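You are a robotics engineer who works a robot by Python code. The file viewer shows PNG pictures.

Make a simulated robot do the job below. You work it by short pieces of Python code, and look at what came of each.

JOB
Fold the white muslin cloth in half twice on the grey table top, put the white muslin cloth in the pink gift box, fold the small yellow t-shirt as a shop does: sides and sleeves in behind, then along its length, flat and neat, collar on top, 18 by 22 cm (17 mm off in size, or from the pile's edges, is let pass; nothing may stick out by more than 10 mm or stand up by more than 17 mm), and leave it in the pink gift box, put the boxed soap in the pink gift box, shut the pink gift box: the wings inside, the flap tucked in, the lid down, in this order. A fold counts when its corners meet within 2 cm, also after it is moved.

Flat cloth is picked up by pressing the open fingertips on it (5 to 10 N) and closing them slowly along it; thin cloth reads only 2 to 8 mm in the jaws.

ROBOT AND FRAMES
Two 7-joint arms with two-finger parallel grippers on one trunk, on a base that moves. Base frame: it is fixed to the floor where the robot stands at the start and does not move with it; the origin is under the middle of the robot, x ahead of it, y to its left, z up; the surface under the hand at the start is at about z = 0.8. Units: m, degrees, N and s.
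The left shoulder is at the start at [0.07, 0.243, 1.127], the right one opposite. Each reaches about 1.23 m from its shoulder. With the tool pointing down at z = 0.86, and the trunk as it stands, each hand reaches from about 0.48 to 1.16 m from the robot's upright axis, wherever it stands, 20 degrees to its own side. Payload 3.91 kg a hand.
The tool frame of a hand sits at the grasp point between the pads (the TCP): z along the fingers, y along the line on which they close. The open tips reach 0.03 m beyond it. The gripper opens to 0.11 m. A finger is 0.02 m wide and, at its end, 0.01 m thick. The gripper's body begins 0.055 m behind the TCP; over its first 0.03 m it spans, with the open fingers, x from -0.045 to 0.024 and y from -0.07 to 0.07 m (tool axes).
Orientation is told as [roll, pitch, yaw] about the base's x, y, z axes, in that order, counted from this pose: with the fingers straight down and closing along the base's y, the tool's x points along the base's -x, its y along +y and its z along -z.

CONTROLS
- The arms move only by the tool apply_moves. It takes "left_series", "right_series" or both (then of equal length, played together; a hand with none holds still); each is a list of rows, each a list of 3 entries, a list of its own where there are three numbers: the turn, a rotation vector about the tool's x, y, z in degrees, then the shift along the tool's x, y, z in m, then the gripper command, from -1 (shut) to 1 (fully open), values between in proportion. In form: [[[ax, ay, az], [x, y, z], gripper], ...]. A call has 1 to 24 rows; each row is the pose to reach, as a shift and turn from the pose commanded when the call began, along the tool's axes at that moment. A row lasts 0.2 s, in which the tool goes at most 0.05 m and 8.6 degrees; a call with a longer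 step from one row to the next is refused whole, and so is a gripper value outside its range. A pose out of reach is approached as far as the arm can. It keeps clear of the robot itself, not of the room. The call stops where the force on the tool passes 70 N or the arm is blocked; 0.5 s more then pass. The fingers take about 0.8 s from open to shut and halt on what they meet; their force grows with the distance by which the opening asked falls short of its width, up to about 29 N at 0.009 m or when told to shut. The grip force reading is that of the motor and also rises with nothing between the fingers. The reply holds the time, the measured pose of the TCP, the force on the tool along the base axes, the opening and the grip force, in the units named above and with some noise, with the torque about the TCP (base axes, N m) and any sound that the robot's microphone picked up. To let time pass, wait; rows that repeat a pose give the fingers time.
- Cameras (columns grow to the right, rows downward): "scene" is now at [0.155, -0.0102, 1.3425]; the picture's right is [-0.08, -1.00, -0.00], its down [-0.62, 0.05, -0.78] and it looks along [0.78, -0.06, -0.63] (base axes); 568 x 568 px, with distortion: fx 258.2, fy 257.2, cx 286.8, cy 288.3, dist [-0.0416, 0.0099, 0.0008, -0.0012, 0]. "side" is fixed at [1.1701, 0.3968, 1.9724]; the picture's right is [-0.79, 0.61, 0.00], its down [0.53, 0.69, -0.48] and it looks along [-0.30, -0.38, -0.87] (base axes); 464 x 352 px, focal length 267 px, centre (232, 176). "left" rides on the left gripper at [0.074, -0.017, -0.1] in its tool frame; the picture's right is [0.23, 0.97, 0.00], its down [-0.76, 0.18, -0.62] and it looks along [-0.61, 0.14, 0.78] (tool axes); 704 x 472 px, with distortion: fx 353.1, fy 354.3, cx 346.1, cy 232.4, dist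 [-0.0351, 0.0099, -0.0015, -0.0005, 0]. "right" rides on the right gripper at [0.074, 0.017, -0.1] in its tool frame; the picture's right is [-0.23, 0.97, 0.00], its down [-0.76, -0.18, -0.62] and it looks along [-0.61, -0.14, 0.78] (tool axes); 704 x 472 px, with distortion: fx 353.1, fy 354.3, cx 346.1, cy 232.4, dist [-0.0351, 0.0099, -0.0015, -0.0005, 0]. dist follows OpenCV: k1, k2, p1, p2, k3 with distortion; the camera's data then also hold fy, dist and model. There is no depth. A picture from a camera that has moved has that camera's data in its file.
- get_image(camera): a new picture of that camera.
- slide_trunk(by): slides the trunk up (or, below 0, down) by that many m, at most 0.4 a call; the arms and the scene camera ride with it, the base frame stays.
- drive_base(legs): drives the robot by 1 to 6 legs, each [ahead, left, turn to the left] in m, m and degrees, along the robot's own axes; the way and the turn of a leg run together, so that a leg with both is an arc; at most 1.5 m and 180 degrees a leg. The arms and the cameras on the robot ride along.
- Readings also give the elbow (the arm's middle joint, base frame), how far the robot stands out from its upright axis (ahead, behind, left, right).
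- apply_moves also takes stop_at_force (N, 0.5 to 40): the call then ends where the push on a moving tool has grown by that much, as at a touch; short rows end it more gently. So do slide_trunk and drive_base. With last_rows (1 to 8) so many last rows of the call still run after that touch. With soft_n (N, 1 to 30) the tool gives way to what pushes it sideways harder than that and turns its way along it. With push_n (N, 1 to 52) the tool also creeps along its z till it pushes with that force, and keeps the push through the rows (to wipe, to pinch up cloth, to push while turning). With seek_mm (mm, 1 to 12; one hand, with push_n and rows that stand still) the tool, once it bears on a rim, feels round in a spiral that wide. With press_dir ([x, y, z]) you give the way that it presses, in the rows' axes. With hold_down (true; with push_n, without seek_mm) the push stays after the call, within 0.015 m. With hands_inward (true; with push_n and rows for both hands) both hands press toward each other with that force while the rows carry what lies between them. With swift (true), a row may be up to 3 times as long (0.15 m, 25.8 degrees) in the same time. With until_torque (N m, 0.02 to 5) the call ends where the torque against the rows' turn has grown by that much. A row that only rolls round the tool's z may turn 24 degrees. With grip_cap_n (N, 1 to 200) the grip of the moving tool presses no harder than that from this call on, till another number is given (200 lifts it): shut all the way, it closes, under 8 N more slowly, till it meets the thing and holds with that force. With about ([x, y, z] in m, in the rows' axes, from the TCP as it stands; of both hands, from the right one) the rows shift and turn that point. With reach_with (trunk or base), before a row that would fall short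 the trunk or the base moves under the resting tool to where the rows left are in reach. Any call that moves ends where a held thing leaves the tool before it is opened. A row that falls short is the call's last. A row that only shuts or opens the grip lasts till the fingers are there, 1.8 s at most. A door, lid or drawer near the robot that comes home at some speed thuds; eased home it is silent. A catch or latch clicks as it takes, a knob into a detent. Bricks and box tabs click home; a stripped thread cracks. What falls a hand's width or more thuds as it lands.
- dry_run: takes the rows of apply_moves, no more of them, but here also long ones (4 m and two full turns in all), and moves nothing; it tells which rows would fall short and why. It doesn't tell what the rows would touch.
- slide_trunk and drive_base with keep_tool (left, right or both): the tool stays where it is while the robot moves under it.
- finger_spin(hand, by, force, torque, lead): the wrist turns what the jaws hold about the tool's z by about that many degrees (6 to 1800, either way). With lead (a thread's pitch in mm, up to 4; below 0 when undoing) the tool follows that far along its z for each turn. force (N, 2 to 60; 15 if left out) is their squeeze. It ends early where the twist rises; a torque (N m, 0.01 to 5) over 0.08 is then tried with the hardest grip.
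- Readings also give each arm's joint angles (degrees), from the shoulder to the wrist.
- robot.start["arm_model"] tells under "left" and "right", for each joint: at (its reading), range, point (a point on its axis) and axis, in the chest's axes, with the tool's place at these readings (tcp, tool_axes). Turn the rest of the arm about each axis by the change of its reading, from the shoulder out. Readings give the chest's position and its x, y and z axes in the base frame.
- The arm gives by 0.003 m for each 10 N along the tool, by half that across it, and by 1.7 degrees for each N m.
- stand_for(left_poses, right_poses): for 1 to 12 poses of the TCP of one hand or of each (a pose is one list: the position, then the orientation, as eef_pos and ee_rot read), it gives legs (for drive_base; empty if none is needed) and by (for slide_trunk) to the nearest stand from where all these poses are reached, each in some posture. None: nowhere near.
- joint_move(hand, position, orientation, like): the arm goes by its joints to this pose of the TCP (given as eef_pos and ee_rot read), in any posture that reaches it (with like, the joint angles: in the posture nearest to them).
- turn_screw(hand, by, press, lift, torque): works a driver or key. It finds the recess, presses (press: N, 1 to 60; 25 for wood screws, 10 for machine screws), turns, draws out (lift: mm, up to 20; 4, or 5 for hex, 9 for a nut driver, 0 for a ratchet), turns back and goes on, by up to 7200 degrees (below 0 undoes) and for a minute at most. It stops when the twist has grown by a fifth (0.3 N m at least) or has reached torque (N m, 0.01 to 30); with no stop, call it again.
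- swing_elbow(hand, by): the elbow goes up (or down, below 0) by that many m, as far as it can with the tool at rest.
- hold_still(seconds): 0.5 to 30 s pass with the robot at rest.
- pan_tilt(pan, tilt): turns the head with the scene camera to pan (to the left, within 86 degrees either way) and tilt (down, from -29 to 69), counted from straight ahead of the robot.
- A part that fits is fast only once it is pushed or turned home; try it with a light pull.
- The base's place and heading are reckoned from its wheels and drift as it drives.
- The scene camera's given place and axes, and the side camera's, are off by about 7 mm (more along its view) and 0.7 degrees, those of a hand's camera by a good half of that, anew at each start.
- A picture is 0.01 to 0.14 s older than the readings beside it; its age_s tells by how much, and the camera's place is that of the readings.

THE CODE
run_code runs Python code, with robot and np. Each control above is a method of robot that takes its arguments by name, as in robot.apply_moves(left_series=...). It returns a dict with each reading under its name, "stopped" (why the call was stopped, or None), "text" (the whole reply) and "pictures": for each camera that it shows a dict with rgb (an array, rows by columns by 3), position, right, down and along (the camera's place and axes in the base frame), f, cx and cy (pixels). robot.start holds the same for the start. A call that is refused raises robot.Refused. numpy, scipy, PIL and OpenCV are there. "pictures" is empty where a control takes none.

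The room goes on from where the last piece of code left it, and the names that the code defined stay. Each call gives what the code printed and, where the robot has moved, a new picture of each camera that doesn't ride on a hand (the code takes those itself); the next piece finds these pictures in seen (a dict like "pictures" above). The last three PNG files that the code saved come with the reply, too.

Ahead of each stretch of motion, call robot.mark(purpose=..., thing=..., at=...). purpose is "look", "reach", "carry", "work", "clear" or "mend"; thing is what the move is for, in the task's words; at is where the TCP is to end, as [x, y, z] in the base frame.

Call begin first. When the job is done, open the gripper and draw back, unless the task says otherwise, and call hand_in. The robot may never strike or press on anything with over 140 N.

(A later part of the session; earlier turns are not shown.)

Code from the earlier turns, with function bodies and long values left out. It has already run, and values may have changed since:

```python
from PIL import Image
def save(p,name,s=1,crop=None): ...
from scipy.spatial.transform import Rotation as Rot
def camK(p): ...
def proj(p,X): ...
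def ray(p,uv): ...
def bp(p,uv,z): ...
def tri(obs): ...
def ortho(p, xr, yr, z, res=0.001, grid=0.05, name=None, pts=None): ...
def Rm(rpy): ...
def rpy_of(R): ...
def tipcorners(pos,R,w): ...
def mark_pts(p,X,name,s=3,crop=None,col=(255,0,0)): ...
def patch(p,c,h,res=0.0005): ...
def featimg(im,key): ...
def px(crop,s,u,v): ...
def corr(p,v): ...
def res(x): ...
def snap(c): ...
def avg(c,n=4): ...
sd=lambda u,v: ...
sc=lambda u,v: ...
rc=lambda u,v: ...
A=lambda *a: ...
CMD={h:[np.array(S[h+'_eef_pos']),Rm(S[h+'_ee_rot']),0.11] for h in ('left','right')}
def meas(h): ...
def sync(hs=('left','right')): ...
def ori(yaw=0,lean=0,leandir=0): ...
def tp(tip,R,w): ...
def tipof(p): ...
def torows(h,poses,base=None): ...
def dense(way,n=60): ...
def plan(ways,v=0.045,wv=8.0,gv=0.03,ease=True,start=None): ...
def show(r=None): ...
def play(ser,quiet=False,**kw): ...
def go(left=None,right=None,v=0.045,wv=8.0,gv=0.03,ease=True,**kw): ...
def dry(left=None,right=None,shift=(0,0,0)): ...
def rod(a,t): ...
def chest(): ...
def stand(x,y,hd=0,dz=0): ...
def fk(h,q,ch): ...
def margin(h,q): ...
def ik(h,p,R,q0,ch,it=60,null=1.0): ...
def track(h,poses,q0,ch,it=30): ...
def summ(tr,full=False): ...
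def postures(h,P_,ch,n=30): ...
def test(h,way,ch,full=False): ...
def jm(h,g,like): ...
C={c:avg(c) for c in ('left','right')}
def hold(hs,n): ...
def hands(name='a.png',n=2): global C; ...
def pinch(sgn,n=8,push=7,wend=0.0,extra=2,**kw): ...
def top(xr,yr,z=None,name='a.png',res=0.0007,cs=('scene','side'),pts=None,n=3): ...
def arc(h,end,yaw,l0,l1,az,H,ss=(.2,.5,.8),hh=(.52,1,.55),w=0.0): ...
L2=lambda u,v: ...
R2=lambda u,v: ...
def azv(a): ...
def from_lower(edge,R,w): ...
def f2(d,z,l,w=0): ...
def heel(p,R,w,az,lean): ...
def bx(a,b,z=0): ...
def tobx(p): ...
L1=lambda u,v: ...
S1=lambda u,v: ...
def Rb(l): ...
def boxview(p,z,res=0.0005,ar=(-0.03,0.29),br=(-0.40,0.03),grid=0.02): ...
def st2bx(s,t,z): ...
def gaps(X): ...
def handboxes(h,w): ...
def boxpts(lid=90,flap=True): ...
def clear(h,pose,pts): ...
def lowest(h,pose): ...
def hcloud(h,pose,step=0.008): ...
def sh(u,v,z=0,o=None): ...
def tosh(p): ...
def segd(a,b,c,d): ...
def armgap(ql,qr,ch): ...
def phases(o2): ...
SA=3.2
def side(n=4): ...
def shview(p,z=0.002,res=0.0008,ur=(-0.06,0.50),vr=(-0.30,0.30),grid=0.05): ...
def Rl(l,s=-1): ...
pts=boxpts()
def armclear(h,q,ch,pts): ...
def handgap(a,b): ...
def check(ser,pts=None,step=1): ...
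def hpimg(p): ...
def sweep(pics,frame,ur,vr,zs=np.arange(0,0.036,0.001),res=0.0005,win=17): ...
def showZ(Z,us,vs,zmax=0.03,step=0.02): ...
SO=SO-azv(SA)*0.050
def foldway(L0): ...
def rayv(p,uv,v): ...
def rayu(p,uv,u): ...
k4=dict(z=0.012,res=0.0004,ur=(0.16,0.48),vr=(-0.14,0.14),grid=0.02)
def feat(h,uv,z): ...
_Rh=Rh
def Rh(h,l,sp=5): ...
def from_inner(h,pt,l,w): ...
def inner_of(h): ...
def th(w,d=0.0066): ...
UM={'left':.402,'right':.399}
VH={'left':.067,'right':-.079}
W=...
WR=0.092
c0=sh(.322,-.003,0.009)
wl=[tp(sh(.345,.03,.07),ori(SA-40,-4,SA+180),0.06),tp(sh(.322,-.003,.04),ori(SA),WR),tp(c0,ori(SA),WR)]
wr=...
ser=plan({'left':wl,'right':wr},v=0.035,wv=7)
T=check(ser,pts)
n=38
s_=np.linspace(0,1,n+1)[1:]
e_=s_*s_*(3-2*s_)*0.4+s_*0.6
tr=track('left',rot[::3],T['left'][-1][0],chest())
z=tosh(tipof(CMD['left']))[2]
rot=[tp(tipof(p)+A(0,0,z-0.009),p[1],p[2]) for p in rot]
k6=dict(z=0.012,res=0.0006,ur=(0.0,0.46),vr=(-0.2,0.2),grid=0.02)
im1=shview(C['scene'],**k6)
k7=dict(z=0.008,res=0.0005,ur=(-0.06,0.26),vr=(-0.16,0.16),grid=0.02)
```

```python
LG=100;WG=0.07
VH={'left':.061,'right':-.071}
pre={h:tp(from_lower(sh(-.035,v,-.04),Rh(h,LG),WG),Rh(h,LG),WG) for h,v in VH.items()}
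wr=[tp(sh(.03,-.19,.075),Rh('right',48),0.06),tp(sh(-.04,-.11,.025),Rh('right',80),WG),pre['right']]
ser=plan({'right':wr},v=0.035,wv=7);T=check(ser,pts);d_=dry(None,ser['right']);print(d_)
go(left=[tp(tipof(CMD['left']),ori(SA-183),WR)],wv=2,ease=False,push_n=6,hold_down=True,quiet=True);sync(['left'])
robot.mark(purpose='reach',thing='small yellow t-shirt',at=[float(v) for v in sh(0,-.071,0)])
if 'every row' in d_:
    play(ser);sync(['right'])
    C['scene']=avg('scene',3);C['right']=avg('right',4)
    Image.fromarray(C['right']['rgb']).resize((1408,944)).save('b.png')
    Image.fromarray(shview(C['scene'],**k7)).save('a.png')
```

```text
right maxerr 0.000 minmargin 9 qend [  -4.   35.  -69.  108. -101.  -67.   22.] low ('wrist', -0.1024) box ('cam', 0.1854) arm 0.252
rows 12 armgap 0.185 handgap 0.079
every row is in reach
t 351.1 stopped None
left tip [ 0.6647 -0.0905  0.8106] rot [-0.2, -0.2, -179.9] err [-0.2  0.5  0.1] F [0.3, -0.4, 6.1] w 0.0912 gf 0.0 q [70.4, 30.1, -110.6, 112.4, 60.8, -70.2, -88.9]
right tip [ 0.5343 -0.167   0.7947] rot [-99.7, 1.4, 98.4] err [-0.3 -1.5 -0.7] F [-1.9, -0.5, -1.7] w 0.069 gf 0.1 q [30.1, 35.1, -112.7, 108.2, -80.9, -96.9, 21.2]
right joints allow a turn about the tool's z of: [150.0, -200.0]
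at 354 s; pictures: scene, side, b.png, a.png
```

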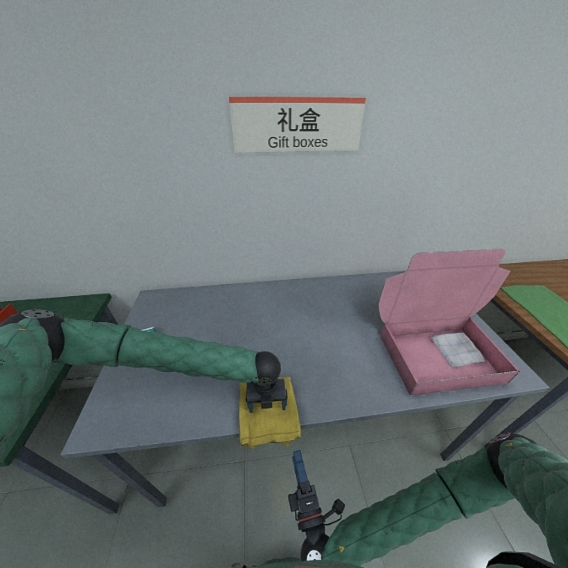

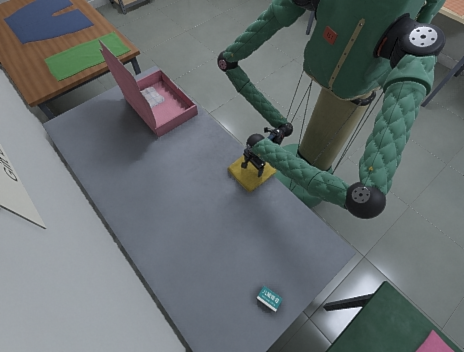

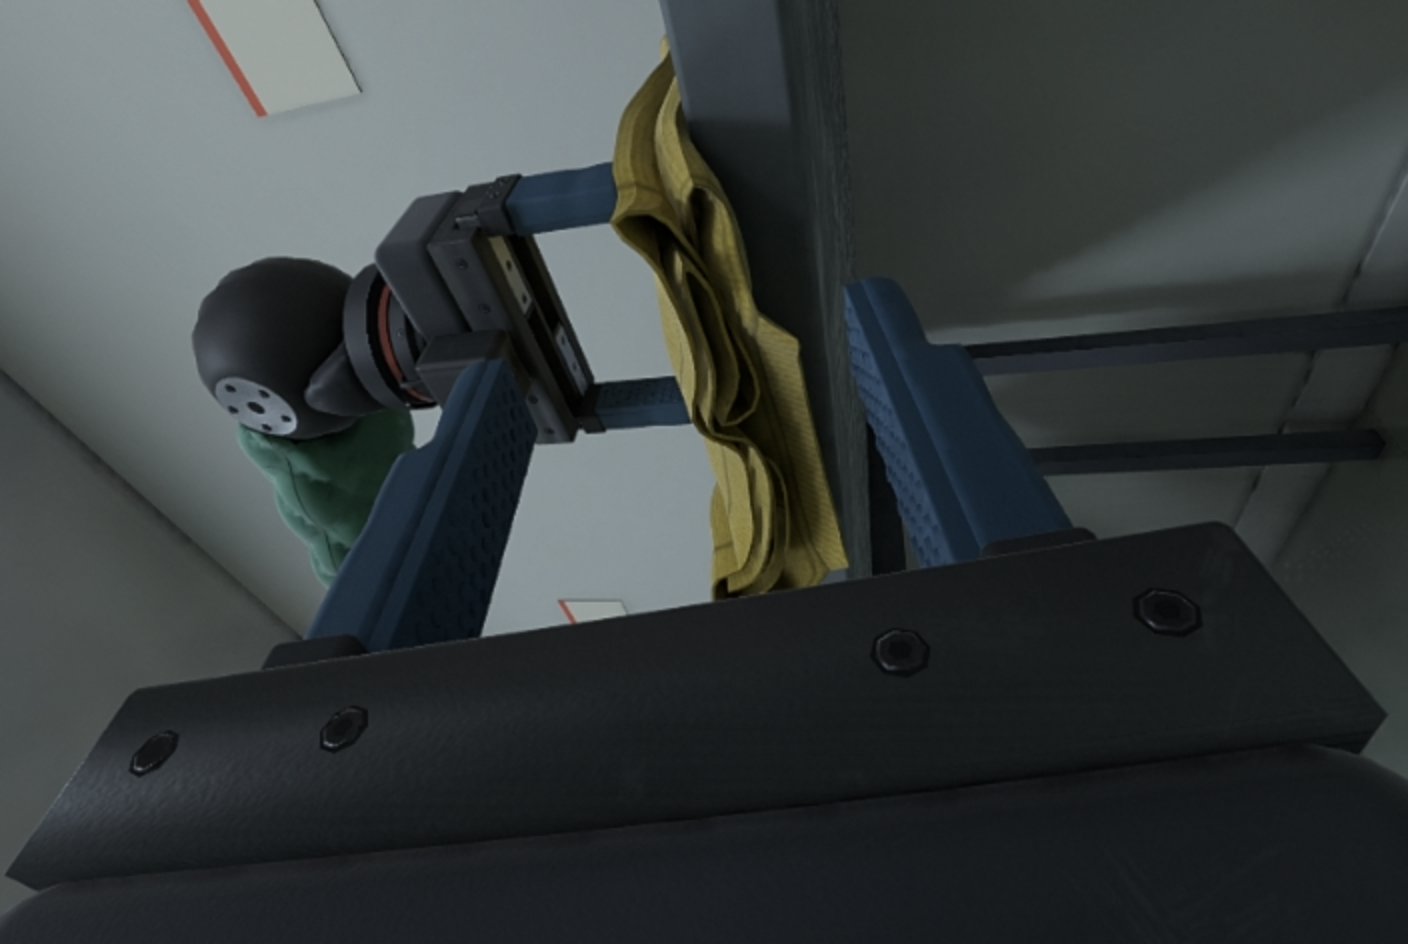

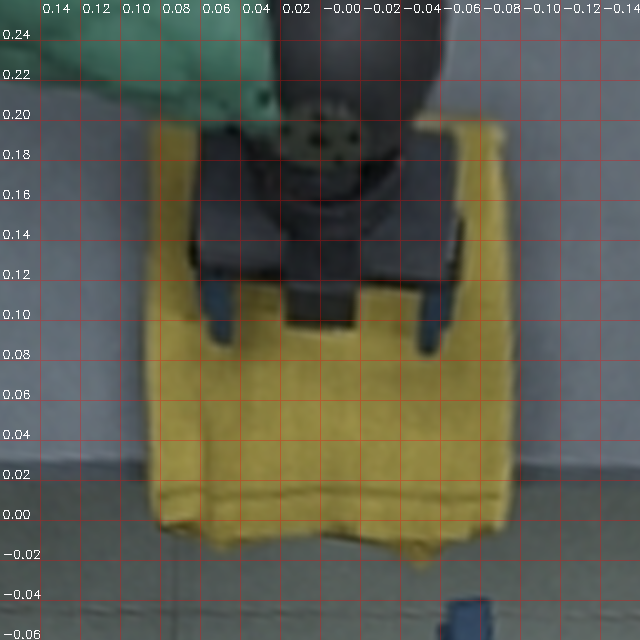

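```python
import inspect
hands('a.png')
from PIL import Image
p=avg('scene',3); Image.fromarray(p['rgb'].astype(np.uint8)).resize((1136,1136),Image.LANCZOS).save('b.png')
s=side(3); Image.fromarray(s['rgb'].astype(np.uint8)).resize((1392,1056),Image.LANCZOS).save('c.png')
```

```text
at 360 s; pictures: a.png, b.png, c.png
```

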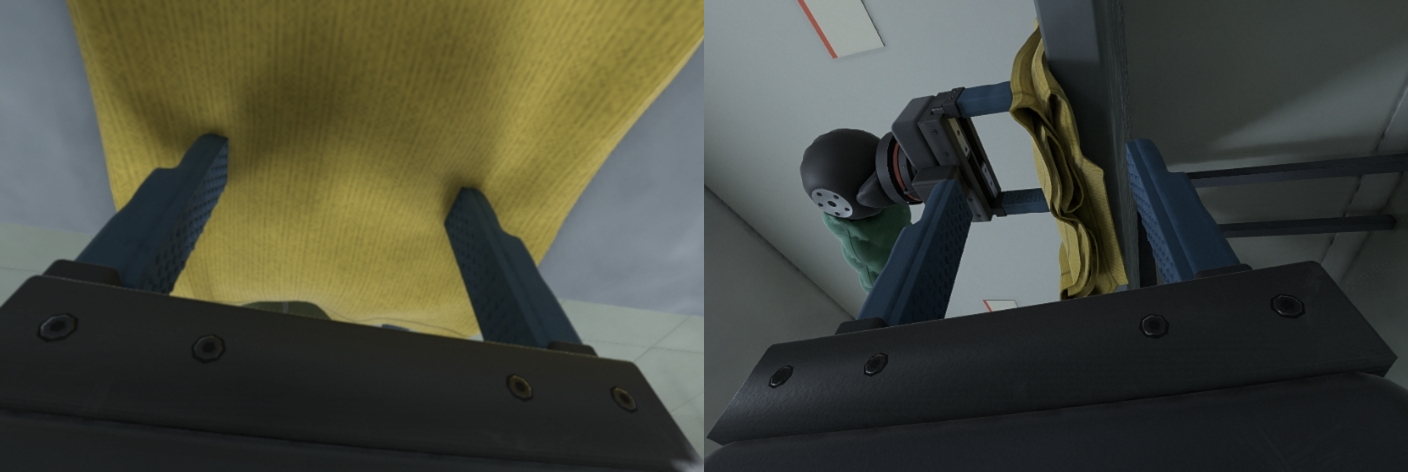

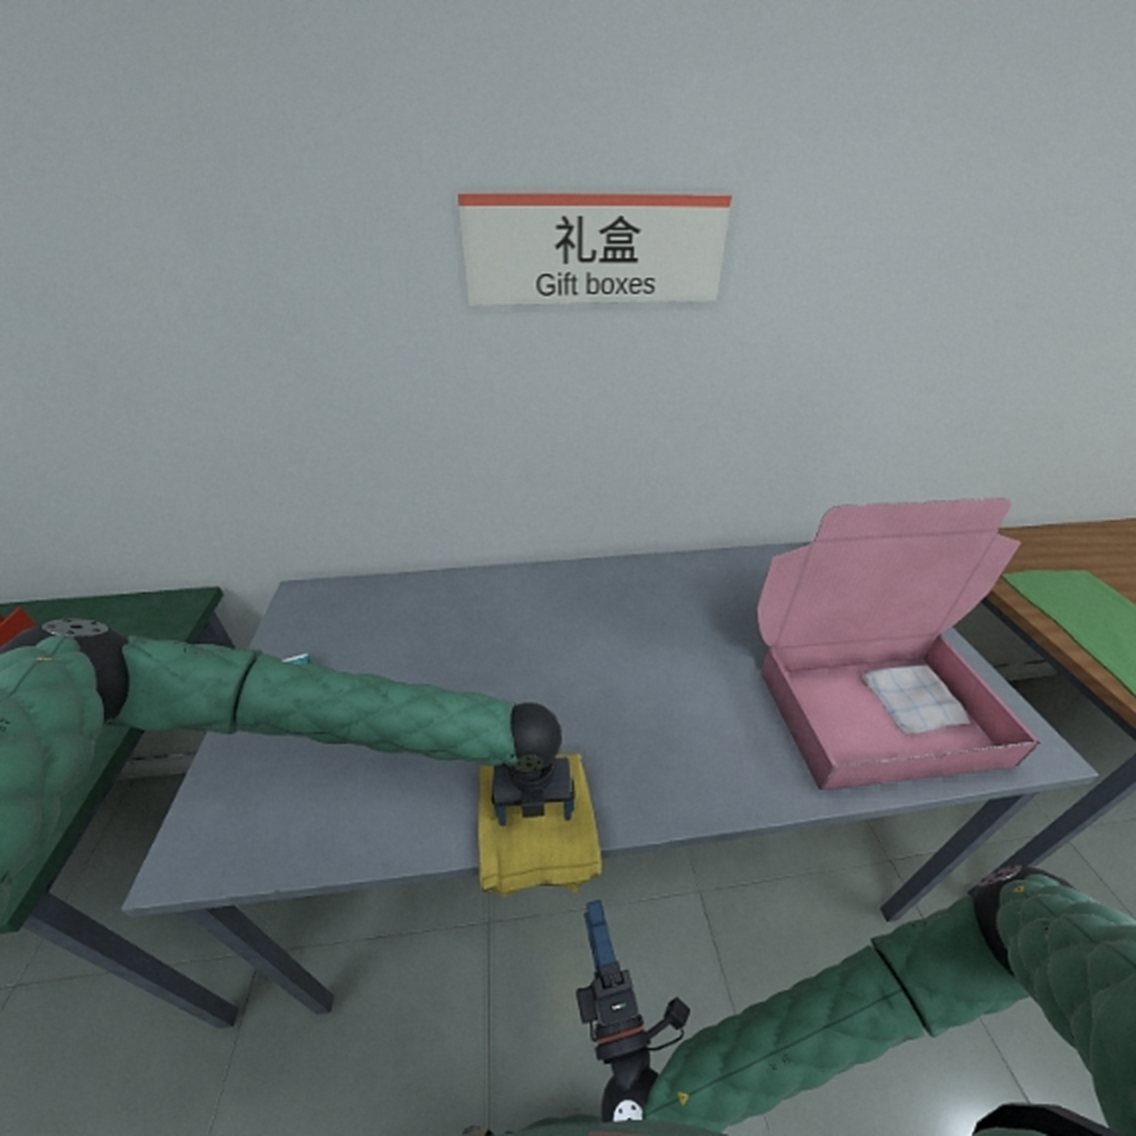

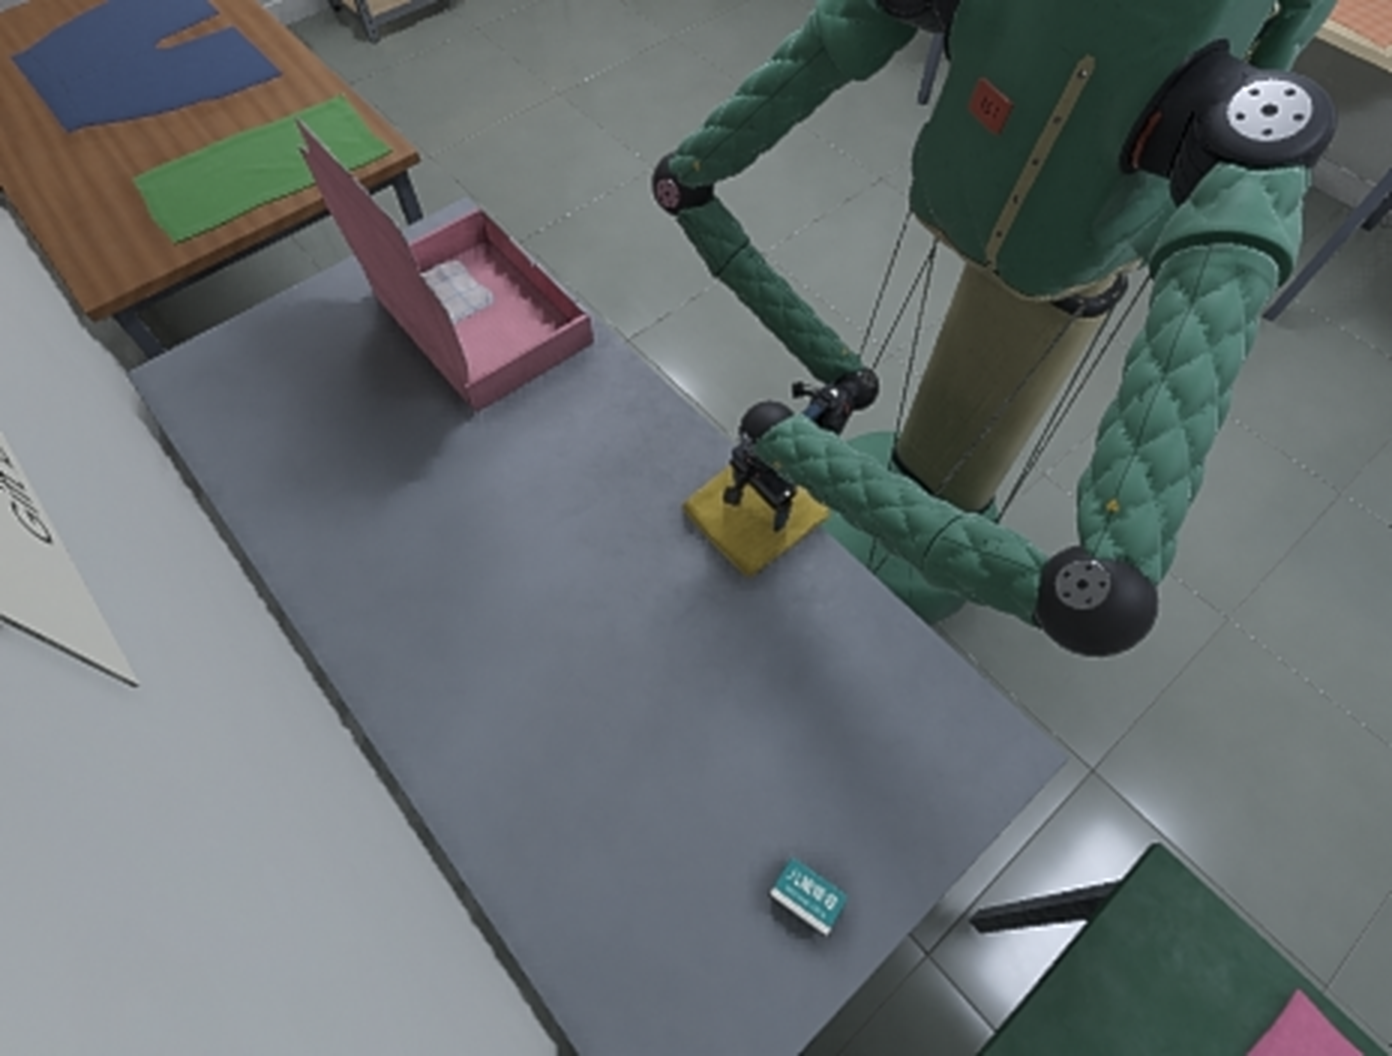

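```python
p=avg('right',4)
X=[sh(0.031,v,0) for v in np.arange(-0.2,0.3,0.02)]+[sh(0.031,v,-0.025) for v in np.arange(-0.2,0.3,0.02)]+[sh(-0.005,v,-0.005) for v in np.arange(-0.09,0.09,0.02)]
mark_pts(p,np.array(X),'a.png',s=3,crop=(200,0,560,330))
print(LG,WG,VH,SO,SA)
```

```text
100 0.07 {'left': 0.061, 'right': -0.071} [ 0.57167797 -0.09246702  0.        ] 3.2
at 363 s; pictures: a.png
```

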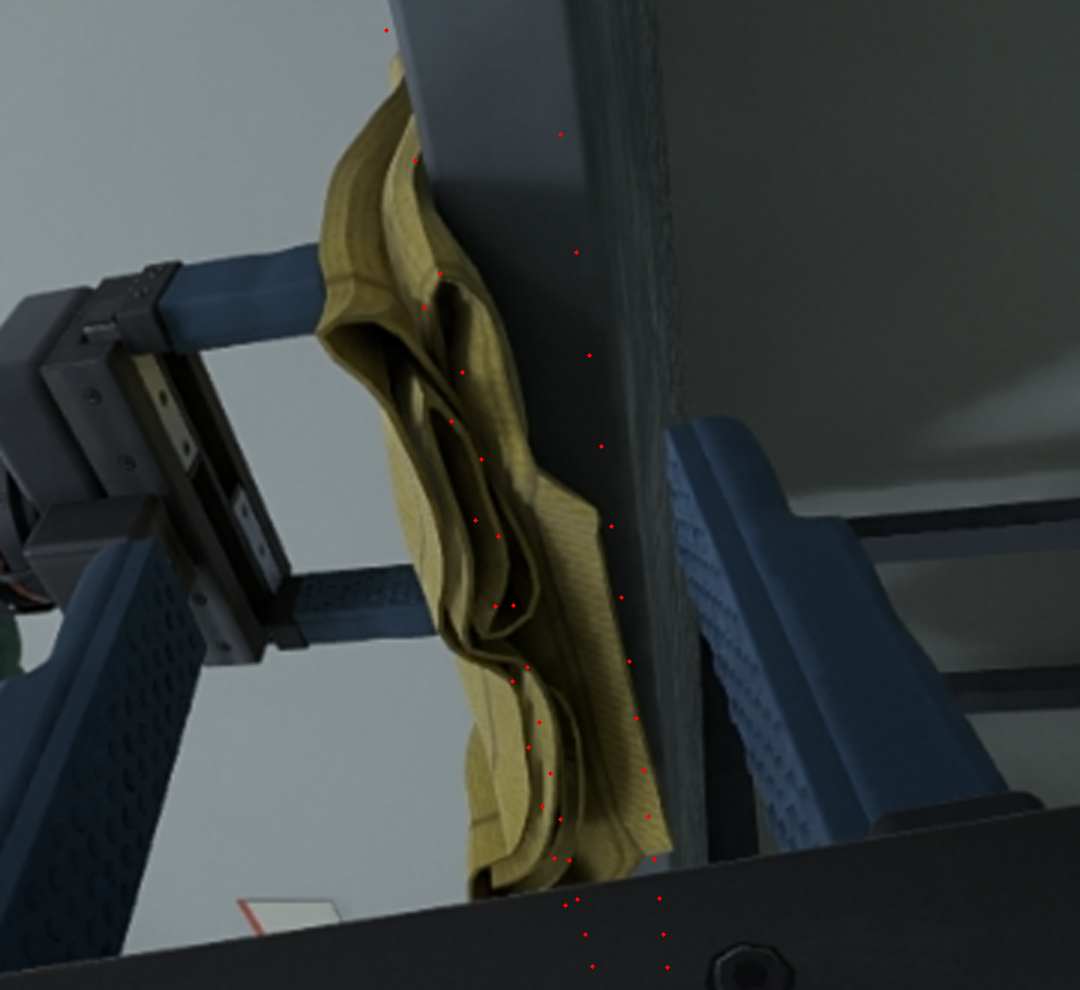

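```python
RR=Rh('right',100);RL=Rh('left',100)
def fl(h,u,z,w,R,wc=None,v=None): return tp(from_lower(sh(u,VH[h] if v is None else v,z),R,w),R,w if wc is None else wc)
ways=[fl('right',0.012,-0.034,0.07,RR),fl('right',0.0235,-0.02,0.062,RR),fl('right',0.025,-0.002,0.045,RR)]
ser=plan({'right':ways},v=0.018,gv=0.012)
check(ser)
robot.mark(purpose='reach',thing='small yellow t-shirt',at=list(map(float,ways[-1][0])))
r=play(ser)
hands('a.png')
```

```text
right maxerr 0.000 minmargin 34 qend [  1.  35. -69. 109. -95. -64.  20.] low ('wrist', -0.1015) 
rows 6 armgap 0.126 handgap 0.05
t 365.7 stopped None
left tip [ 0.6647 -0.0906  0.8106] rot [-0.2, -0.2, -179.9] err [-0.2  0.4  0.1] F [0.5, -0.3, 6.2] w 0.0912 gf 0.0 q [70.4, 30.1, -110.6, 112.4, 60.7, -70.2, -88.9]
right tip [ 0.5969 -0.1623  0.821 ] rot [-100.2, 0.7, 98.2] err [ 0.2 -0.2 -0.3] F [-1.8, -1.0, -1.6] w 0.045 gf 0.1 q [34.1, 35.5, -110.1, 109.1, -76.9, -93.5, 21.7]
right joints allow a turn about the tool's z of: [150.0, -200.0]
at 367 s; pictures: scene, side, a.png
```

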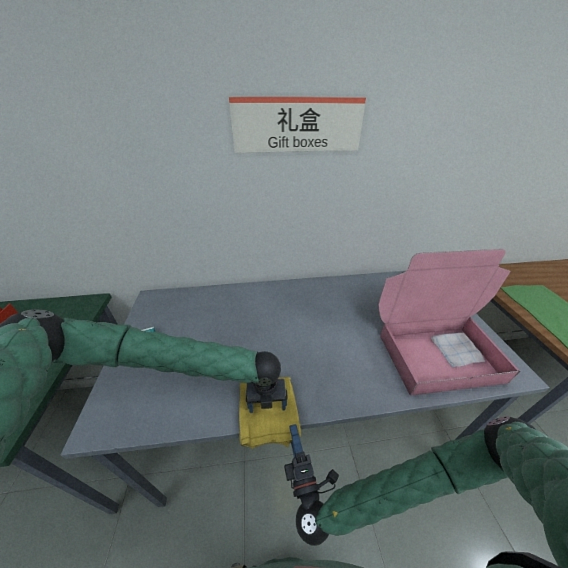

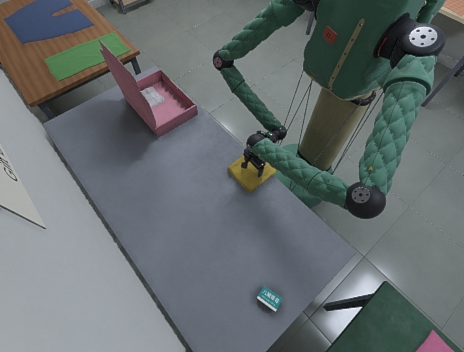

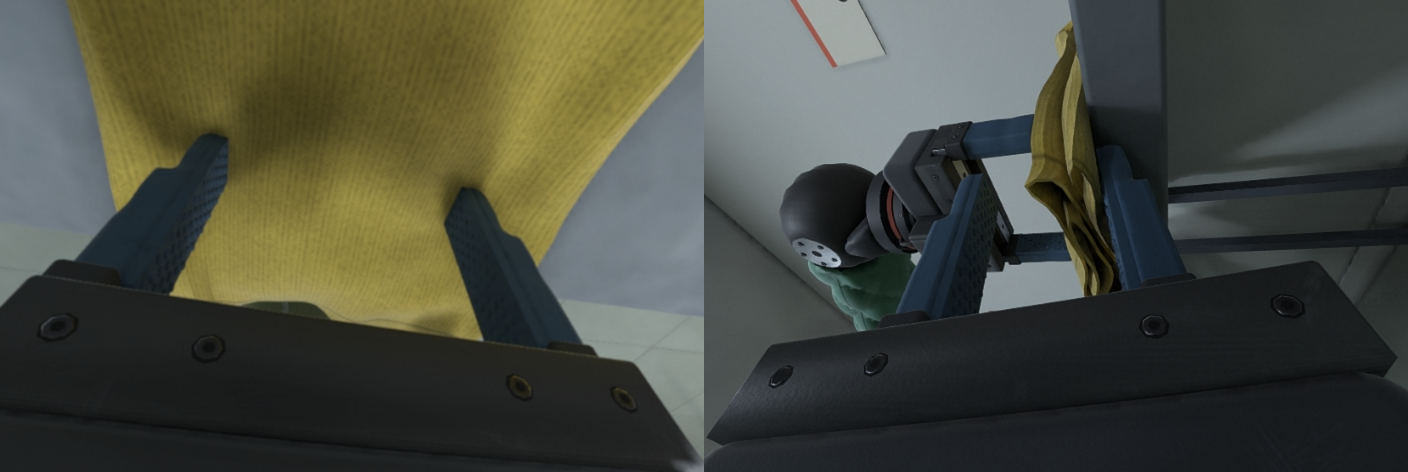

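```python
p=avg('scene',3)
im1=mark_pts(p,[sh(0.025,-0.071,0.005),sh(0.0,-0.071,0.005),sh(0.0,-0.095,0.005),sh(0.025,0.061,0.005),sh(0,0.061,0.005)],None,s=7,crop=(215,365,335,475))
Image.fromarray(im1).save('b.png')
ways=[fl('right',0.025,-0.001,0.008,RR)]
ser=plan({'right':ways},v=0.018,gv=0.011,ease=False)
e=fl('right',0.025,-0.001,0.007,RR,wc=0.0)
ser['right']+= [e,e]
robot.mark(purpose='reach',thing='small yellow t-shirt',at=list(map(float,e[0])))
r=play(ser)
hands('a.png')
```

```text
t 373.0 stopped None
left tip [ 0.6647 -0.0905  0.8106] rot [-0.2, -0.2, -179.9] err [-0.2  0.5  0.1] F [0.3, -0.5, 6.3] w 0.0912 gf 0.1 q [70.4, 30.1, -110.6, 112.4, 60.8, -70.2, -88.9]
right tip [ 0.5992 -0.1615  0.8035] rot [-99.9, 0.5, 98.3] err [-0.8  0.4  0. ] F [-1.6, -1.2, -1.2] w 0.0066 gf 21.5 q [33.2, 34.8, -109.7, 106.8, -77.0, -93.0, 23.4]
right joints allow a turn about the tool's z of: [150.0, -200.0]
at 374 s; pictures: scene, side, b.png, a.png
```

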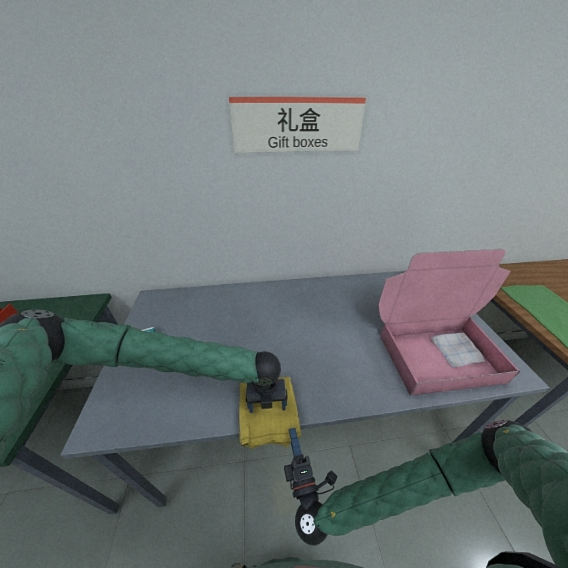

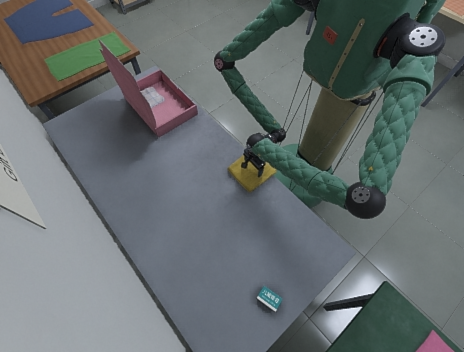

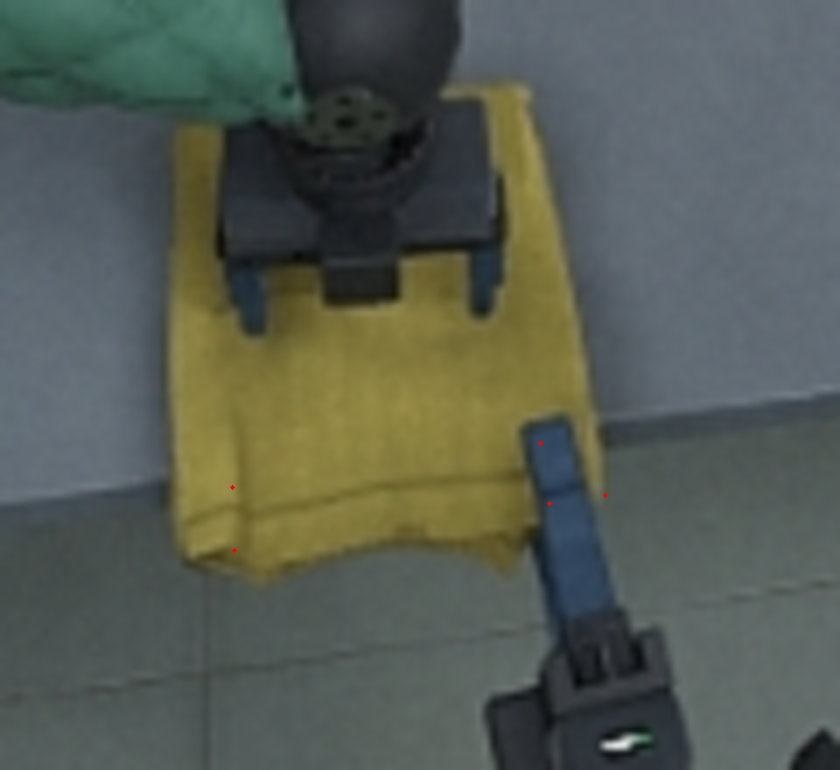

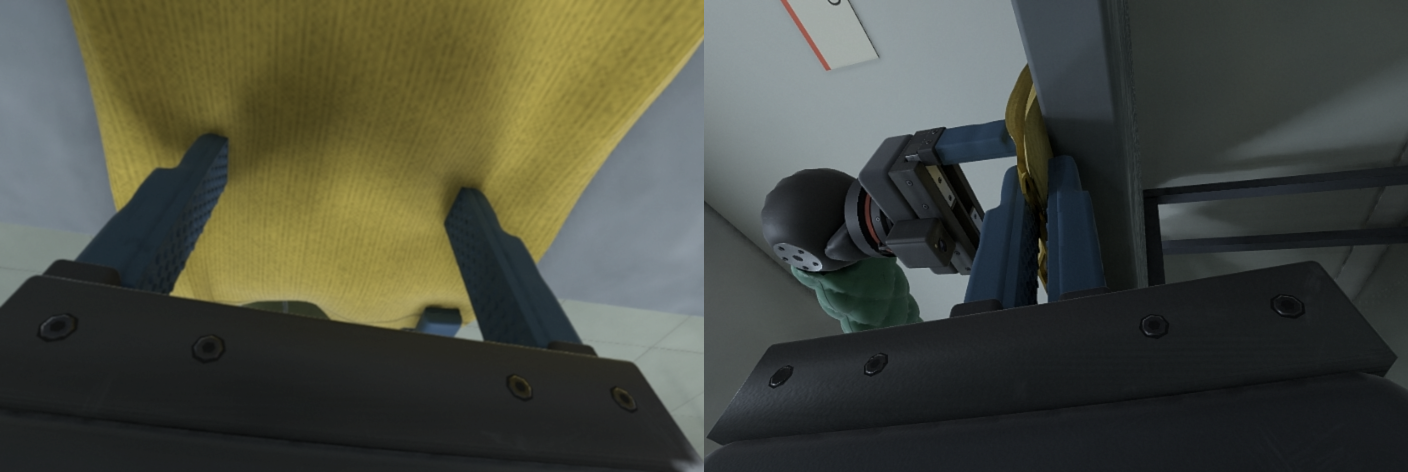

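```python
sync(['left']); 
R0=CMD['left'][1]
def slerp(Ra,Rb,t): return Ra@Rot.from_rotvec(Rot.from_matrix(Ra.T@Rb).as_rotvec()*t).as_matrix()
print(np.degrees(Rot.from_matrix(R0.T@RL).magnitude()))
ways=[tp(sh(0.093,-0.003,0.045),R0,0.09),tp(sh(0.04,0.055,0.075),slerp(R0,RL,0.35),0.08),tp(sh(-0.03,0.072,0.05),slerp(R0,RL,0.75),0.07),tp(sh(-0.042,0.065,0.005),slerp(R0,RL,0.95),0.07),fl('left',-0.03,-0.042,0.07,RL)]
ser=plan({'left':ways})
T=check(ser)
for q in ser['left']:
    p,R,w=q
    tips=[tosh(p+R[:,2]*0.03+s*R[:,1]*(w/2+0.006)) for s in (1,-1)]
    print(np.round(tips[0],3),np.round(tips[1],3),round(handgap(q,tuple(CMD['right'])),3))
print(dry(left=ser['left']))
```

```text
124.70856000472173
left maxerr 0.000 minmargin 9 qend [  -9.   33.  -64.  107. -101.  -69.   21.] low ('wrist', -0.1044) 
rows 18 armgap 0.139 handgap 0.057
[ 0.09  -0.054  0.035] [0.096 0.048 0.036] 0.062
[ 0.091 -0.051  0.053] [0.091 0.05  0.047] 0.071
[ 0.087 -0.04   0.064] [0.082 0.058 0.049] 0.077
[ 0.08  -0.025  0.076] [0.07  0.069 0.052] 0.084
[ 0.07  -0.008  0.086] [0.056 0.081 0.054] 0.093
[0.059 0.007 0.094] [0.042 0.09  0.054] 0.103
[0.048 0.017 0.099] [0.03  0.094 0.051] 0.111
[0.037 0.025 0.101] [0.018 0.094 0.047] 0.116
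[0.024 0.032 0.101] [0.005 0.094 0.041] 0.112
[0.01  0.039 0.1  ] [-0.007  0.093  0.034] 0.108
[-0.004  0.046  0.097] [-0.019  0.092  0.027] 0.104
[-0.015  0.052  0.094] [-0.028  0.09   0.02 ] 0.101
[-0.024  0.057  0.09 ] [-0.033  0.087  0.014] 0.098
[-0.032  0.06   0.081] [-0.036  0.083  0.003] 0.09
[-0.039  0.061  0.066] [-0.038  0.077 -0.015] 0.079
[-0.044  0.062  0.051] [-0.039  0.071 -0.03 ] 0.069
[-0.047  0.061  0.037] [-0.035  0.064 -0.044] 0.061
[-0.043  0.061  0.033] [-0.029  0.061 -0.048] 0.057
every row is in reach
at 377 s; pictures: scene, side
```

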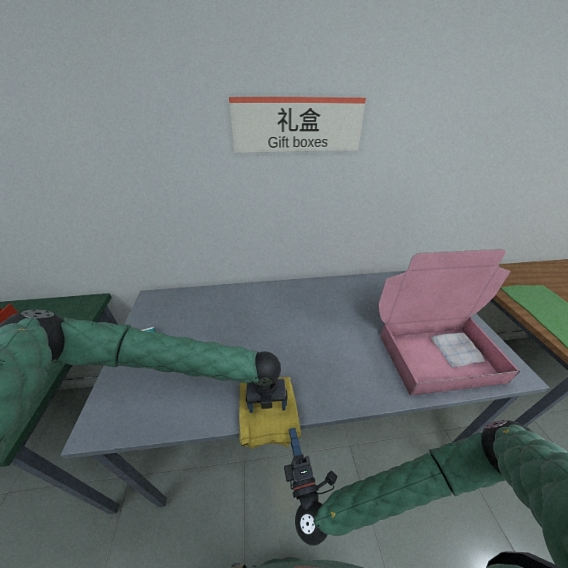

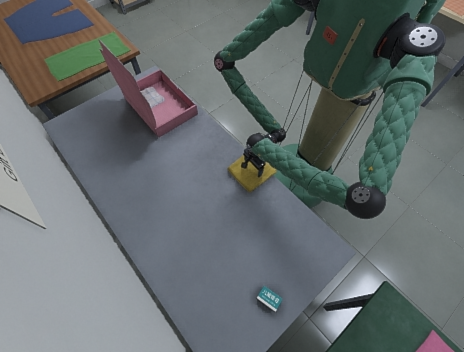

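```python
ways=[tp(sh(0.093,-0.003,0.05),R0,0.09),tp(sh(0.04,0.055,0.085),slerp(R0,RL,0.35),0.08),tp(sh(-0.04,0.072,0.058),slerp(R0,RL,0.75),0.07),tp(sh(-0.05,0.065,0.008),slerp(R0,RL,0.95),0.07),fl('left',-0.03,-0.042,0.07,RL)]
ser=plan({'left':ways})
robot.mark(purpose='reach',thing='small yellow t-shirt',at=list(map(float,ways[-1][0])))
r=play(ser)
hands('a.png',3)
X=[sh(0.031,v,0) for v in np.arange(-0.2,0.3,0.02)]+[sh(0.031,v,-0.025) for v in np.arange(-0.2,0.3,0.02)]
mark_pts(C['left'],np.array(X),'b.png',s=3,crop=(140,0,500,330))
```

```text
t 382.2 stopped None
left tip [ 0.5323 -0.0322  0.7913] rot [99.8, 0.8, -91.9] err [ 0.1  1.3 -2.2] F [1.5, 1.1, -0.9] w 0.0702 gf 0.2 q [15.6, 37.3, -94.9, 107.7, -86.8, -91.2, 19.4]
right tip [ 0.5998 -0.1615  0.8034] rot [-99.9, 0.5, 98.3] err [-0.3  0.5  0. ] F [-1.9, -0.7, -1.3] w 0.0066 gf 21.3 q [33.4, 34.9, -109.6, 106.8, -76.8, -92.8, 23.5]
left joints allow a turn about the tool's z of: [190.0, -150.0]
at 382 s; pictures: scene, side, a.png, b.png
```

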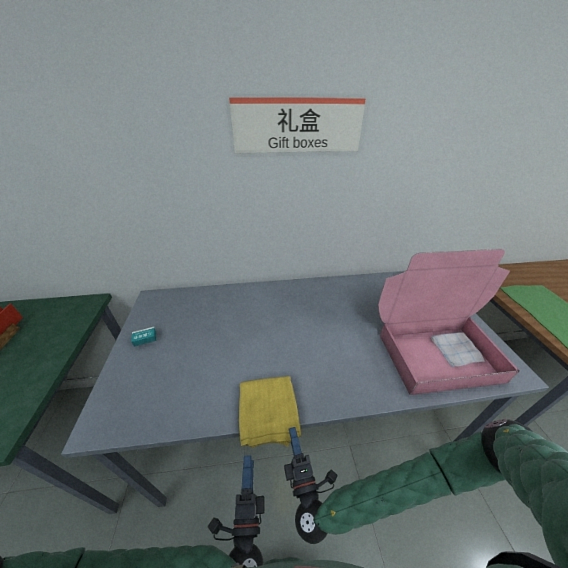

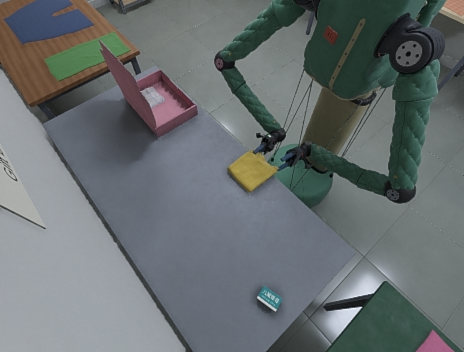

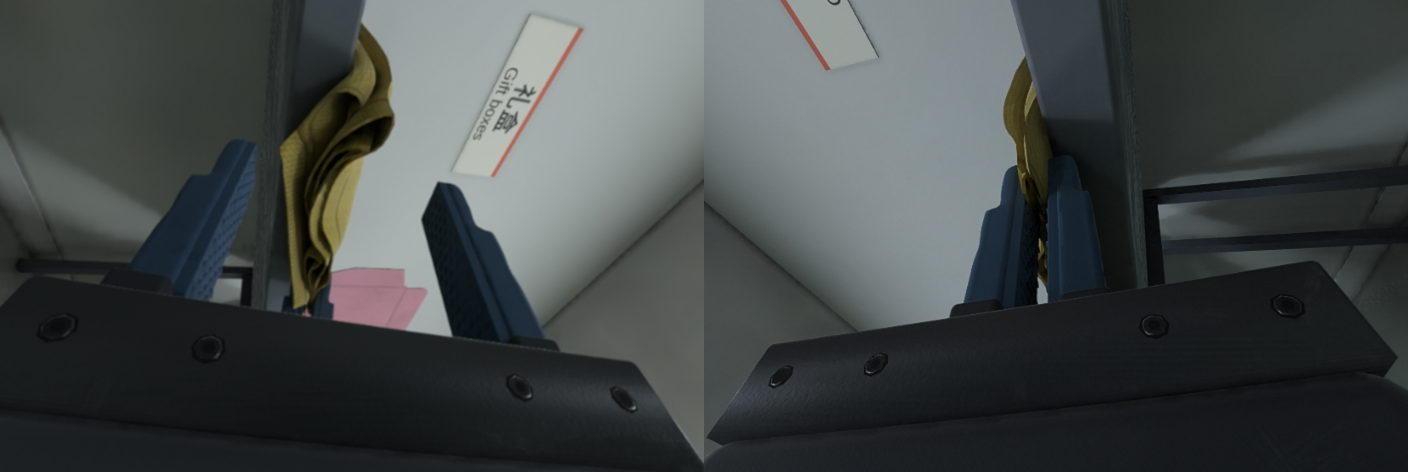

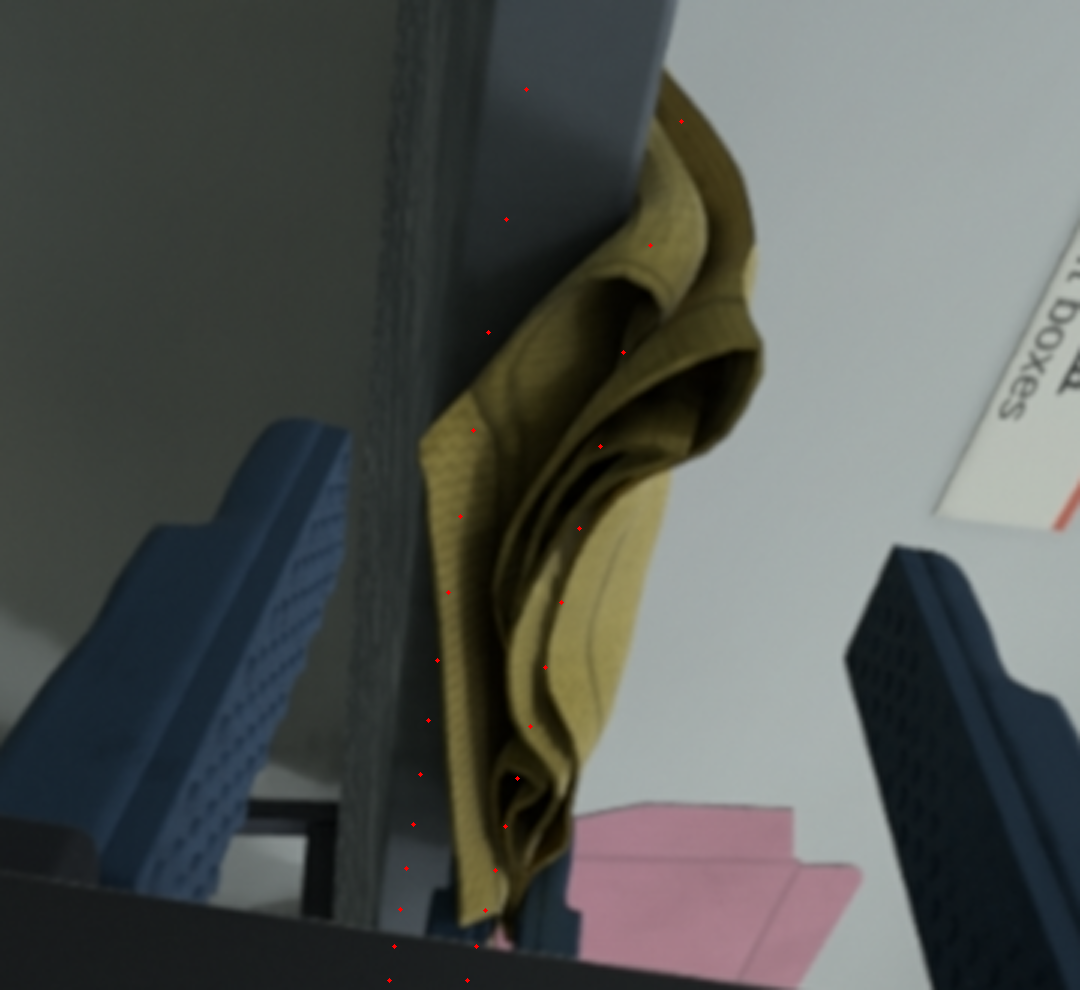

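```python
ways=[fl('left',0.012,-0.034,0.07,RL),fl('left',0.0235,-0.02,0.064,RL),fl('left',0.025,-0.002,0.045,RL),fl('left',0.025,-0.001,0.008,RL)]
ser=plan({'left':ways},v=0.018,gv=0.011)
e=fl('left',0.025,-0.001,0.007,RL,wc=0.0)
ser['left']+=[e,e]
robot.mark(purpose='reach',thing='small yellow t-shirt',at=list(map(float,e[0])))
r=play(ser,grip_cap_n=16)
hands('a.png',3)
p=avg('scene',3)
mark_pts(p,None,'b.png',s=7,crop=(215,365,335,475));
```

```text
t 386.1 stopped None
left tip [ 0.5926 -0.0289  0.8019] rot [100.0, 0.9, -91.8] err [ 0.   1.2 -1.7] F [1.2, 0.1, 1.8] w 0.0084 gf 13.5 q [19.2, 37.5, -92.7, 107.0, -83.0, -87.9, 20.0]
right tip [ 0.5998 -0.1614  0.8034] rot [-99.9, 0.5, 98.3] err [-0.3  0.6  0. ] F [-1.9, -0.6, -1.4] w 0.0066 gf 21.5 q [33.3, 34.8, -109.6, 106.7, -76.8, -92.8, 23.5]
left joints allow a turn about the tool's z of: [190.0, -150.0]
at 386 s; pictures: scene, side, a.png, b.png
```

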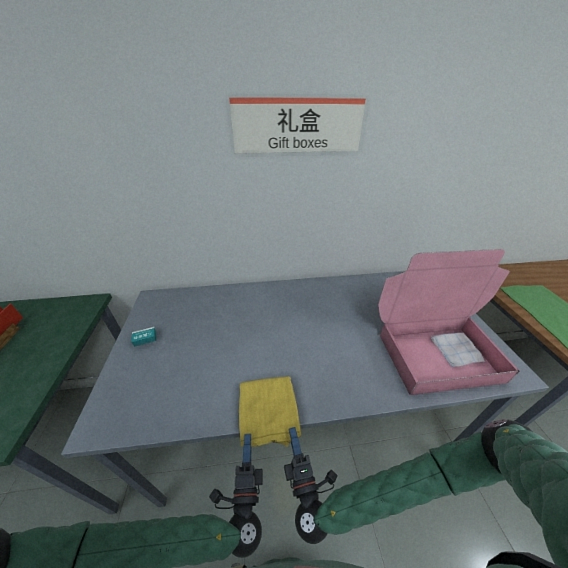

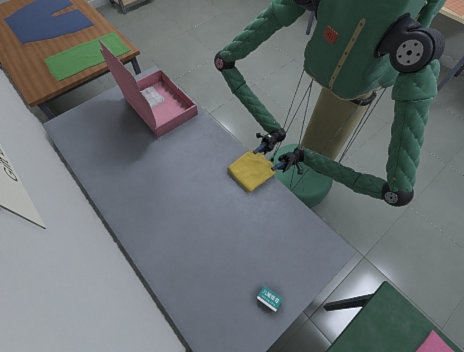

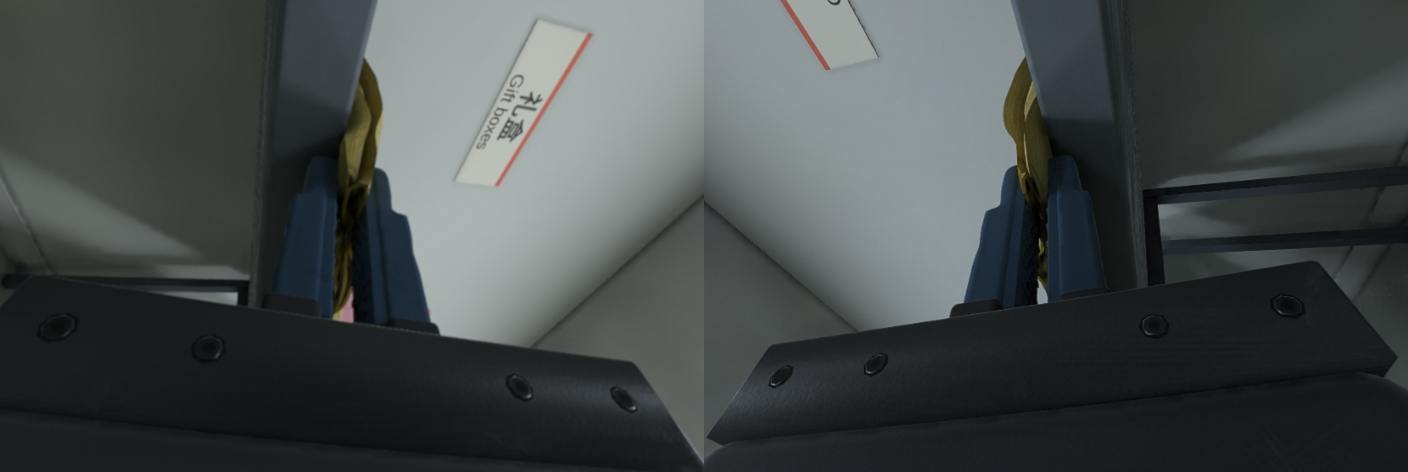

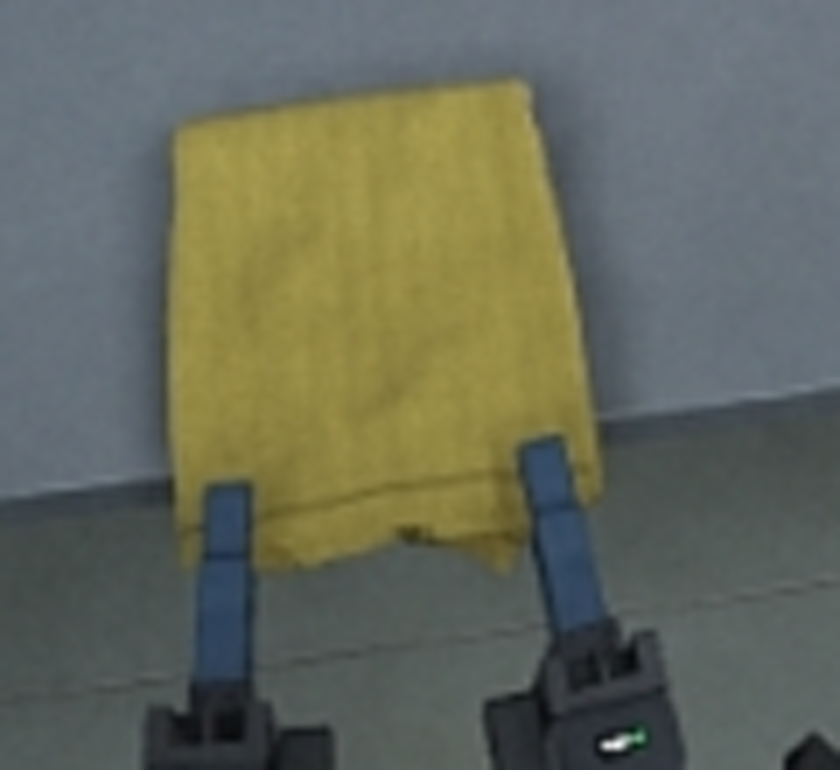

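```python
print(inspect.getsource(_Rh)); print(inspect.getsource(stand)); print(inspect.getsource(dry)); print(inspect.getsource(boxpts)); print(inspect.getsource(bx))
def hp(h,u,z,l,w=0.0,dv=0): return tp(sh(u,VH[h]+dv,z),Rh(h,l),w)
path=[(0.026,0.03,85),(0.04,0.08,62),(0.075,0.135,38),(0.115,0.185,15),(0.135,0.24,3),(0.14,0.29,0)]
W={h:[hp(h,*q) for q in path] for h in ('left','right')}
ser=plan(W,v=0.03,wv=7)
T=check(ser)
print(dry(ser['left'],ser['right']))
```

```text
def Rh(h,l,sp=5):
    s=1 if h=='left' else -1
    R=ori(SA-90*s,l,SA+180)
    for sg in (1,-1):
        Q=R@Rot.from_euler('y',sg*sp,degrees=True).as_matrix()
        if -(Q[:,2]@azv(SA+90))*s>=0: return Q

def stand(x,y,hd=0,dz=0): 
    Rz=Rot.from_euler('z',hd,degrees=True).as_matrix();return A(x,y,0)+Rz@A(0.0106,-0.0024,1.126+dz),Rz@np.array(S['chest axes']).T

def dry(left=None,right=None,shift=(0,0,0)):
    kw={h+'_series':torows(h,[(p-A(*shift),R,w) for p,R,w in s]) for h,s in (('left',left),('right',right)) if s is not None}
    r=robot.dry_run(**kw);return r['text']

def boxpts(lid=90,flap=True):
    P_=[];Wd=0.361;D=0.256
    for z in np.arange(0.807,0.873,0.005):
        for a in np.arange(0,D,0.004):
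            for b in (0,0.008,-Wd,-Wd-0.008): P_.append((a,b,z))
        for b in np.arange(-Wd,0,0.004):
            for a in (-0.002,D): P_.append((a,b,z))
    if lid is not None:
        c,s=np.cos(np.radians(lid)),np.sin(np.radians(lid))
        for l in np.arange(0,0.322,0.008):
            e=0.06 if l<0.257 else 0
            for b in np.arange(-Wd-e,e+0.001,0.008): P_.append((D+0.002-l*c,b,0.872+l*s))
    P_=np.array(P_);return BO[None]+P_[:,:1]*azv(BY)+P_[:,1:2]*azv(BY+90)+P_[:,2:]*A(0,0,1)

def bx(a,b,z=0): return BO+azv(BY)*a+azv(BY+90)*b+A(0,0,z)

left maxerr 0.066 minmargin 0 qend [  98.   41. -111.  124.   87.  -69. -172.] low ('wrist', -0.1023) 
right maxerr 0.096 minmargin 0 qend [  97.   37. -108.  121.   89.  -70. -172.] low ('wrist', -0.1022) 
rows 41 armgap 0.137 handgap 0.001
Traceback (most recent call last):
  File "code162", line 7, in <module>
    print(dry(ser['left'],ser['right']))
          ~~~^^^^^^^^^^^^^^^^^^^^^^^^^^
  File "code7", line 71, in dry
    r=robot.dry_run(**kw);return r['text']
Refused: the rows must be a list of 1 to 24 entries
at 386 s; pictures: none, as the robot has not moved
```

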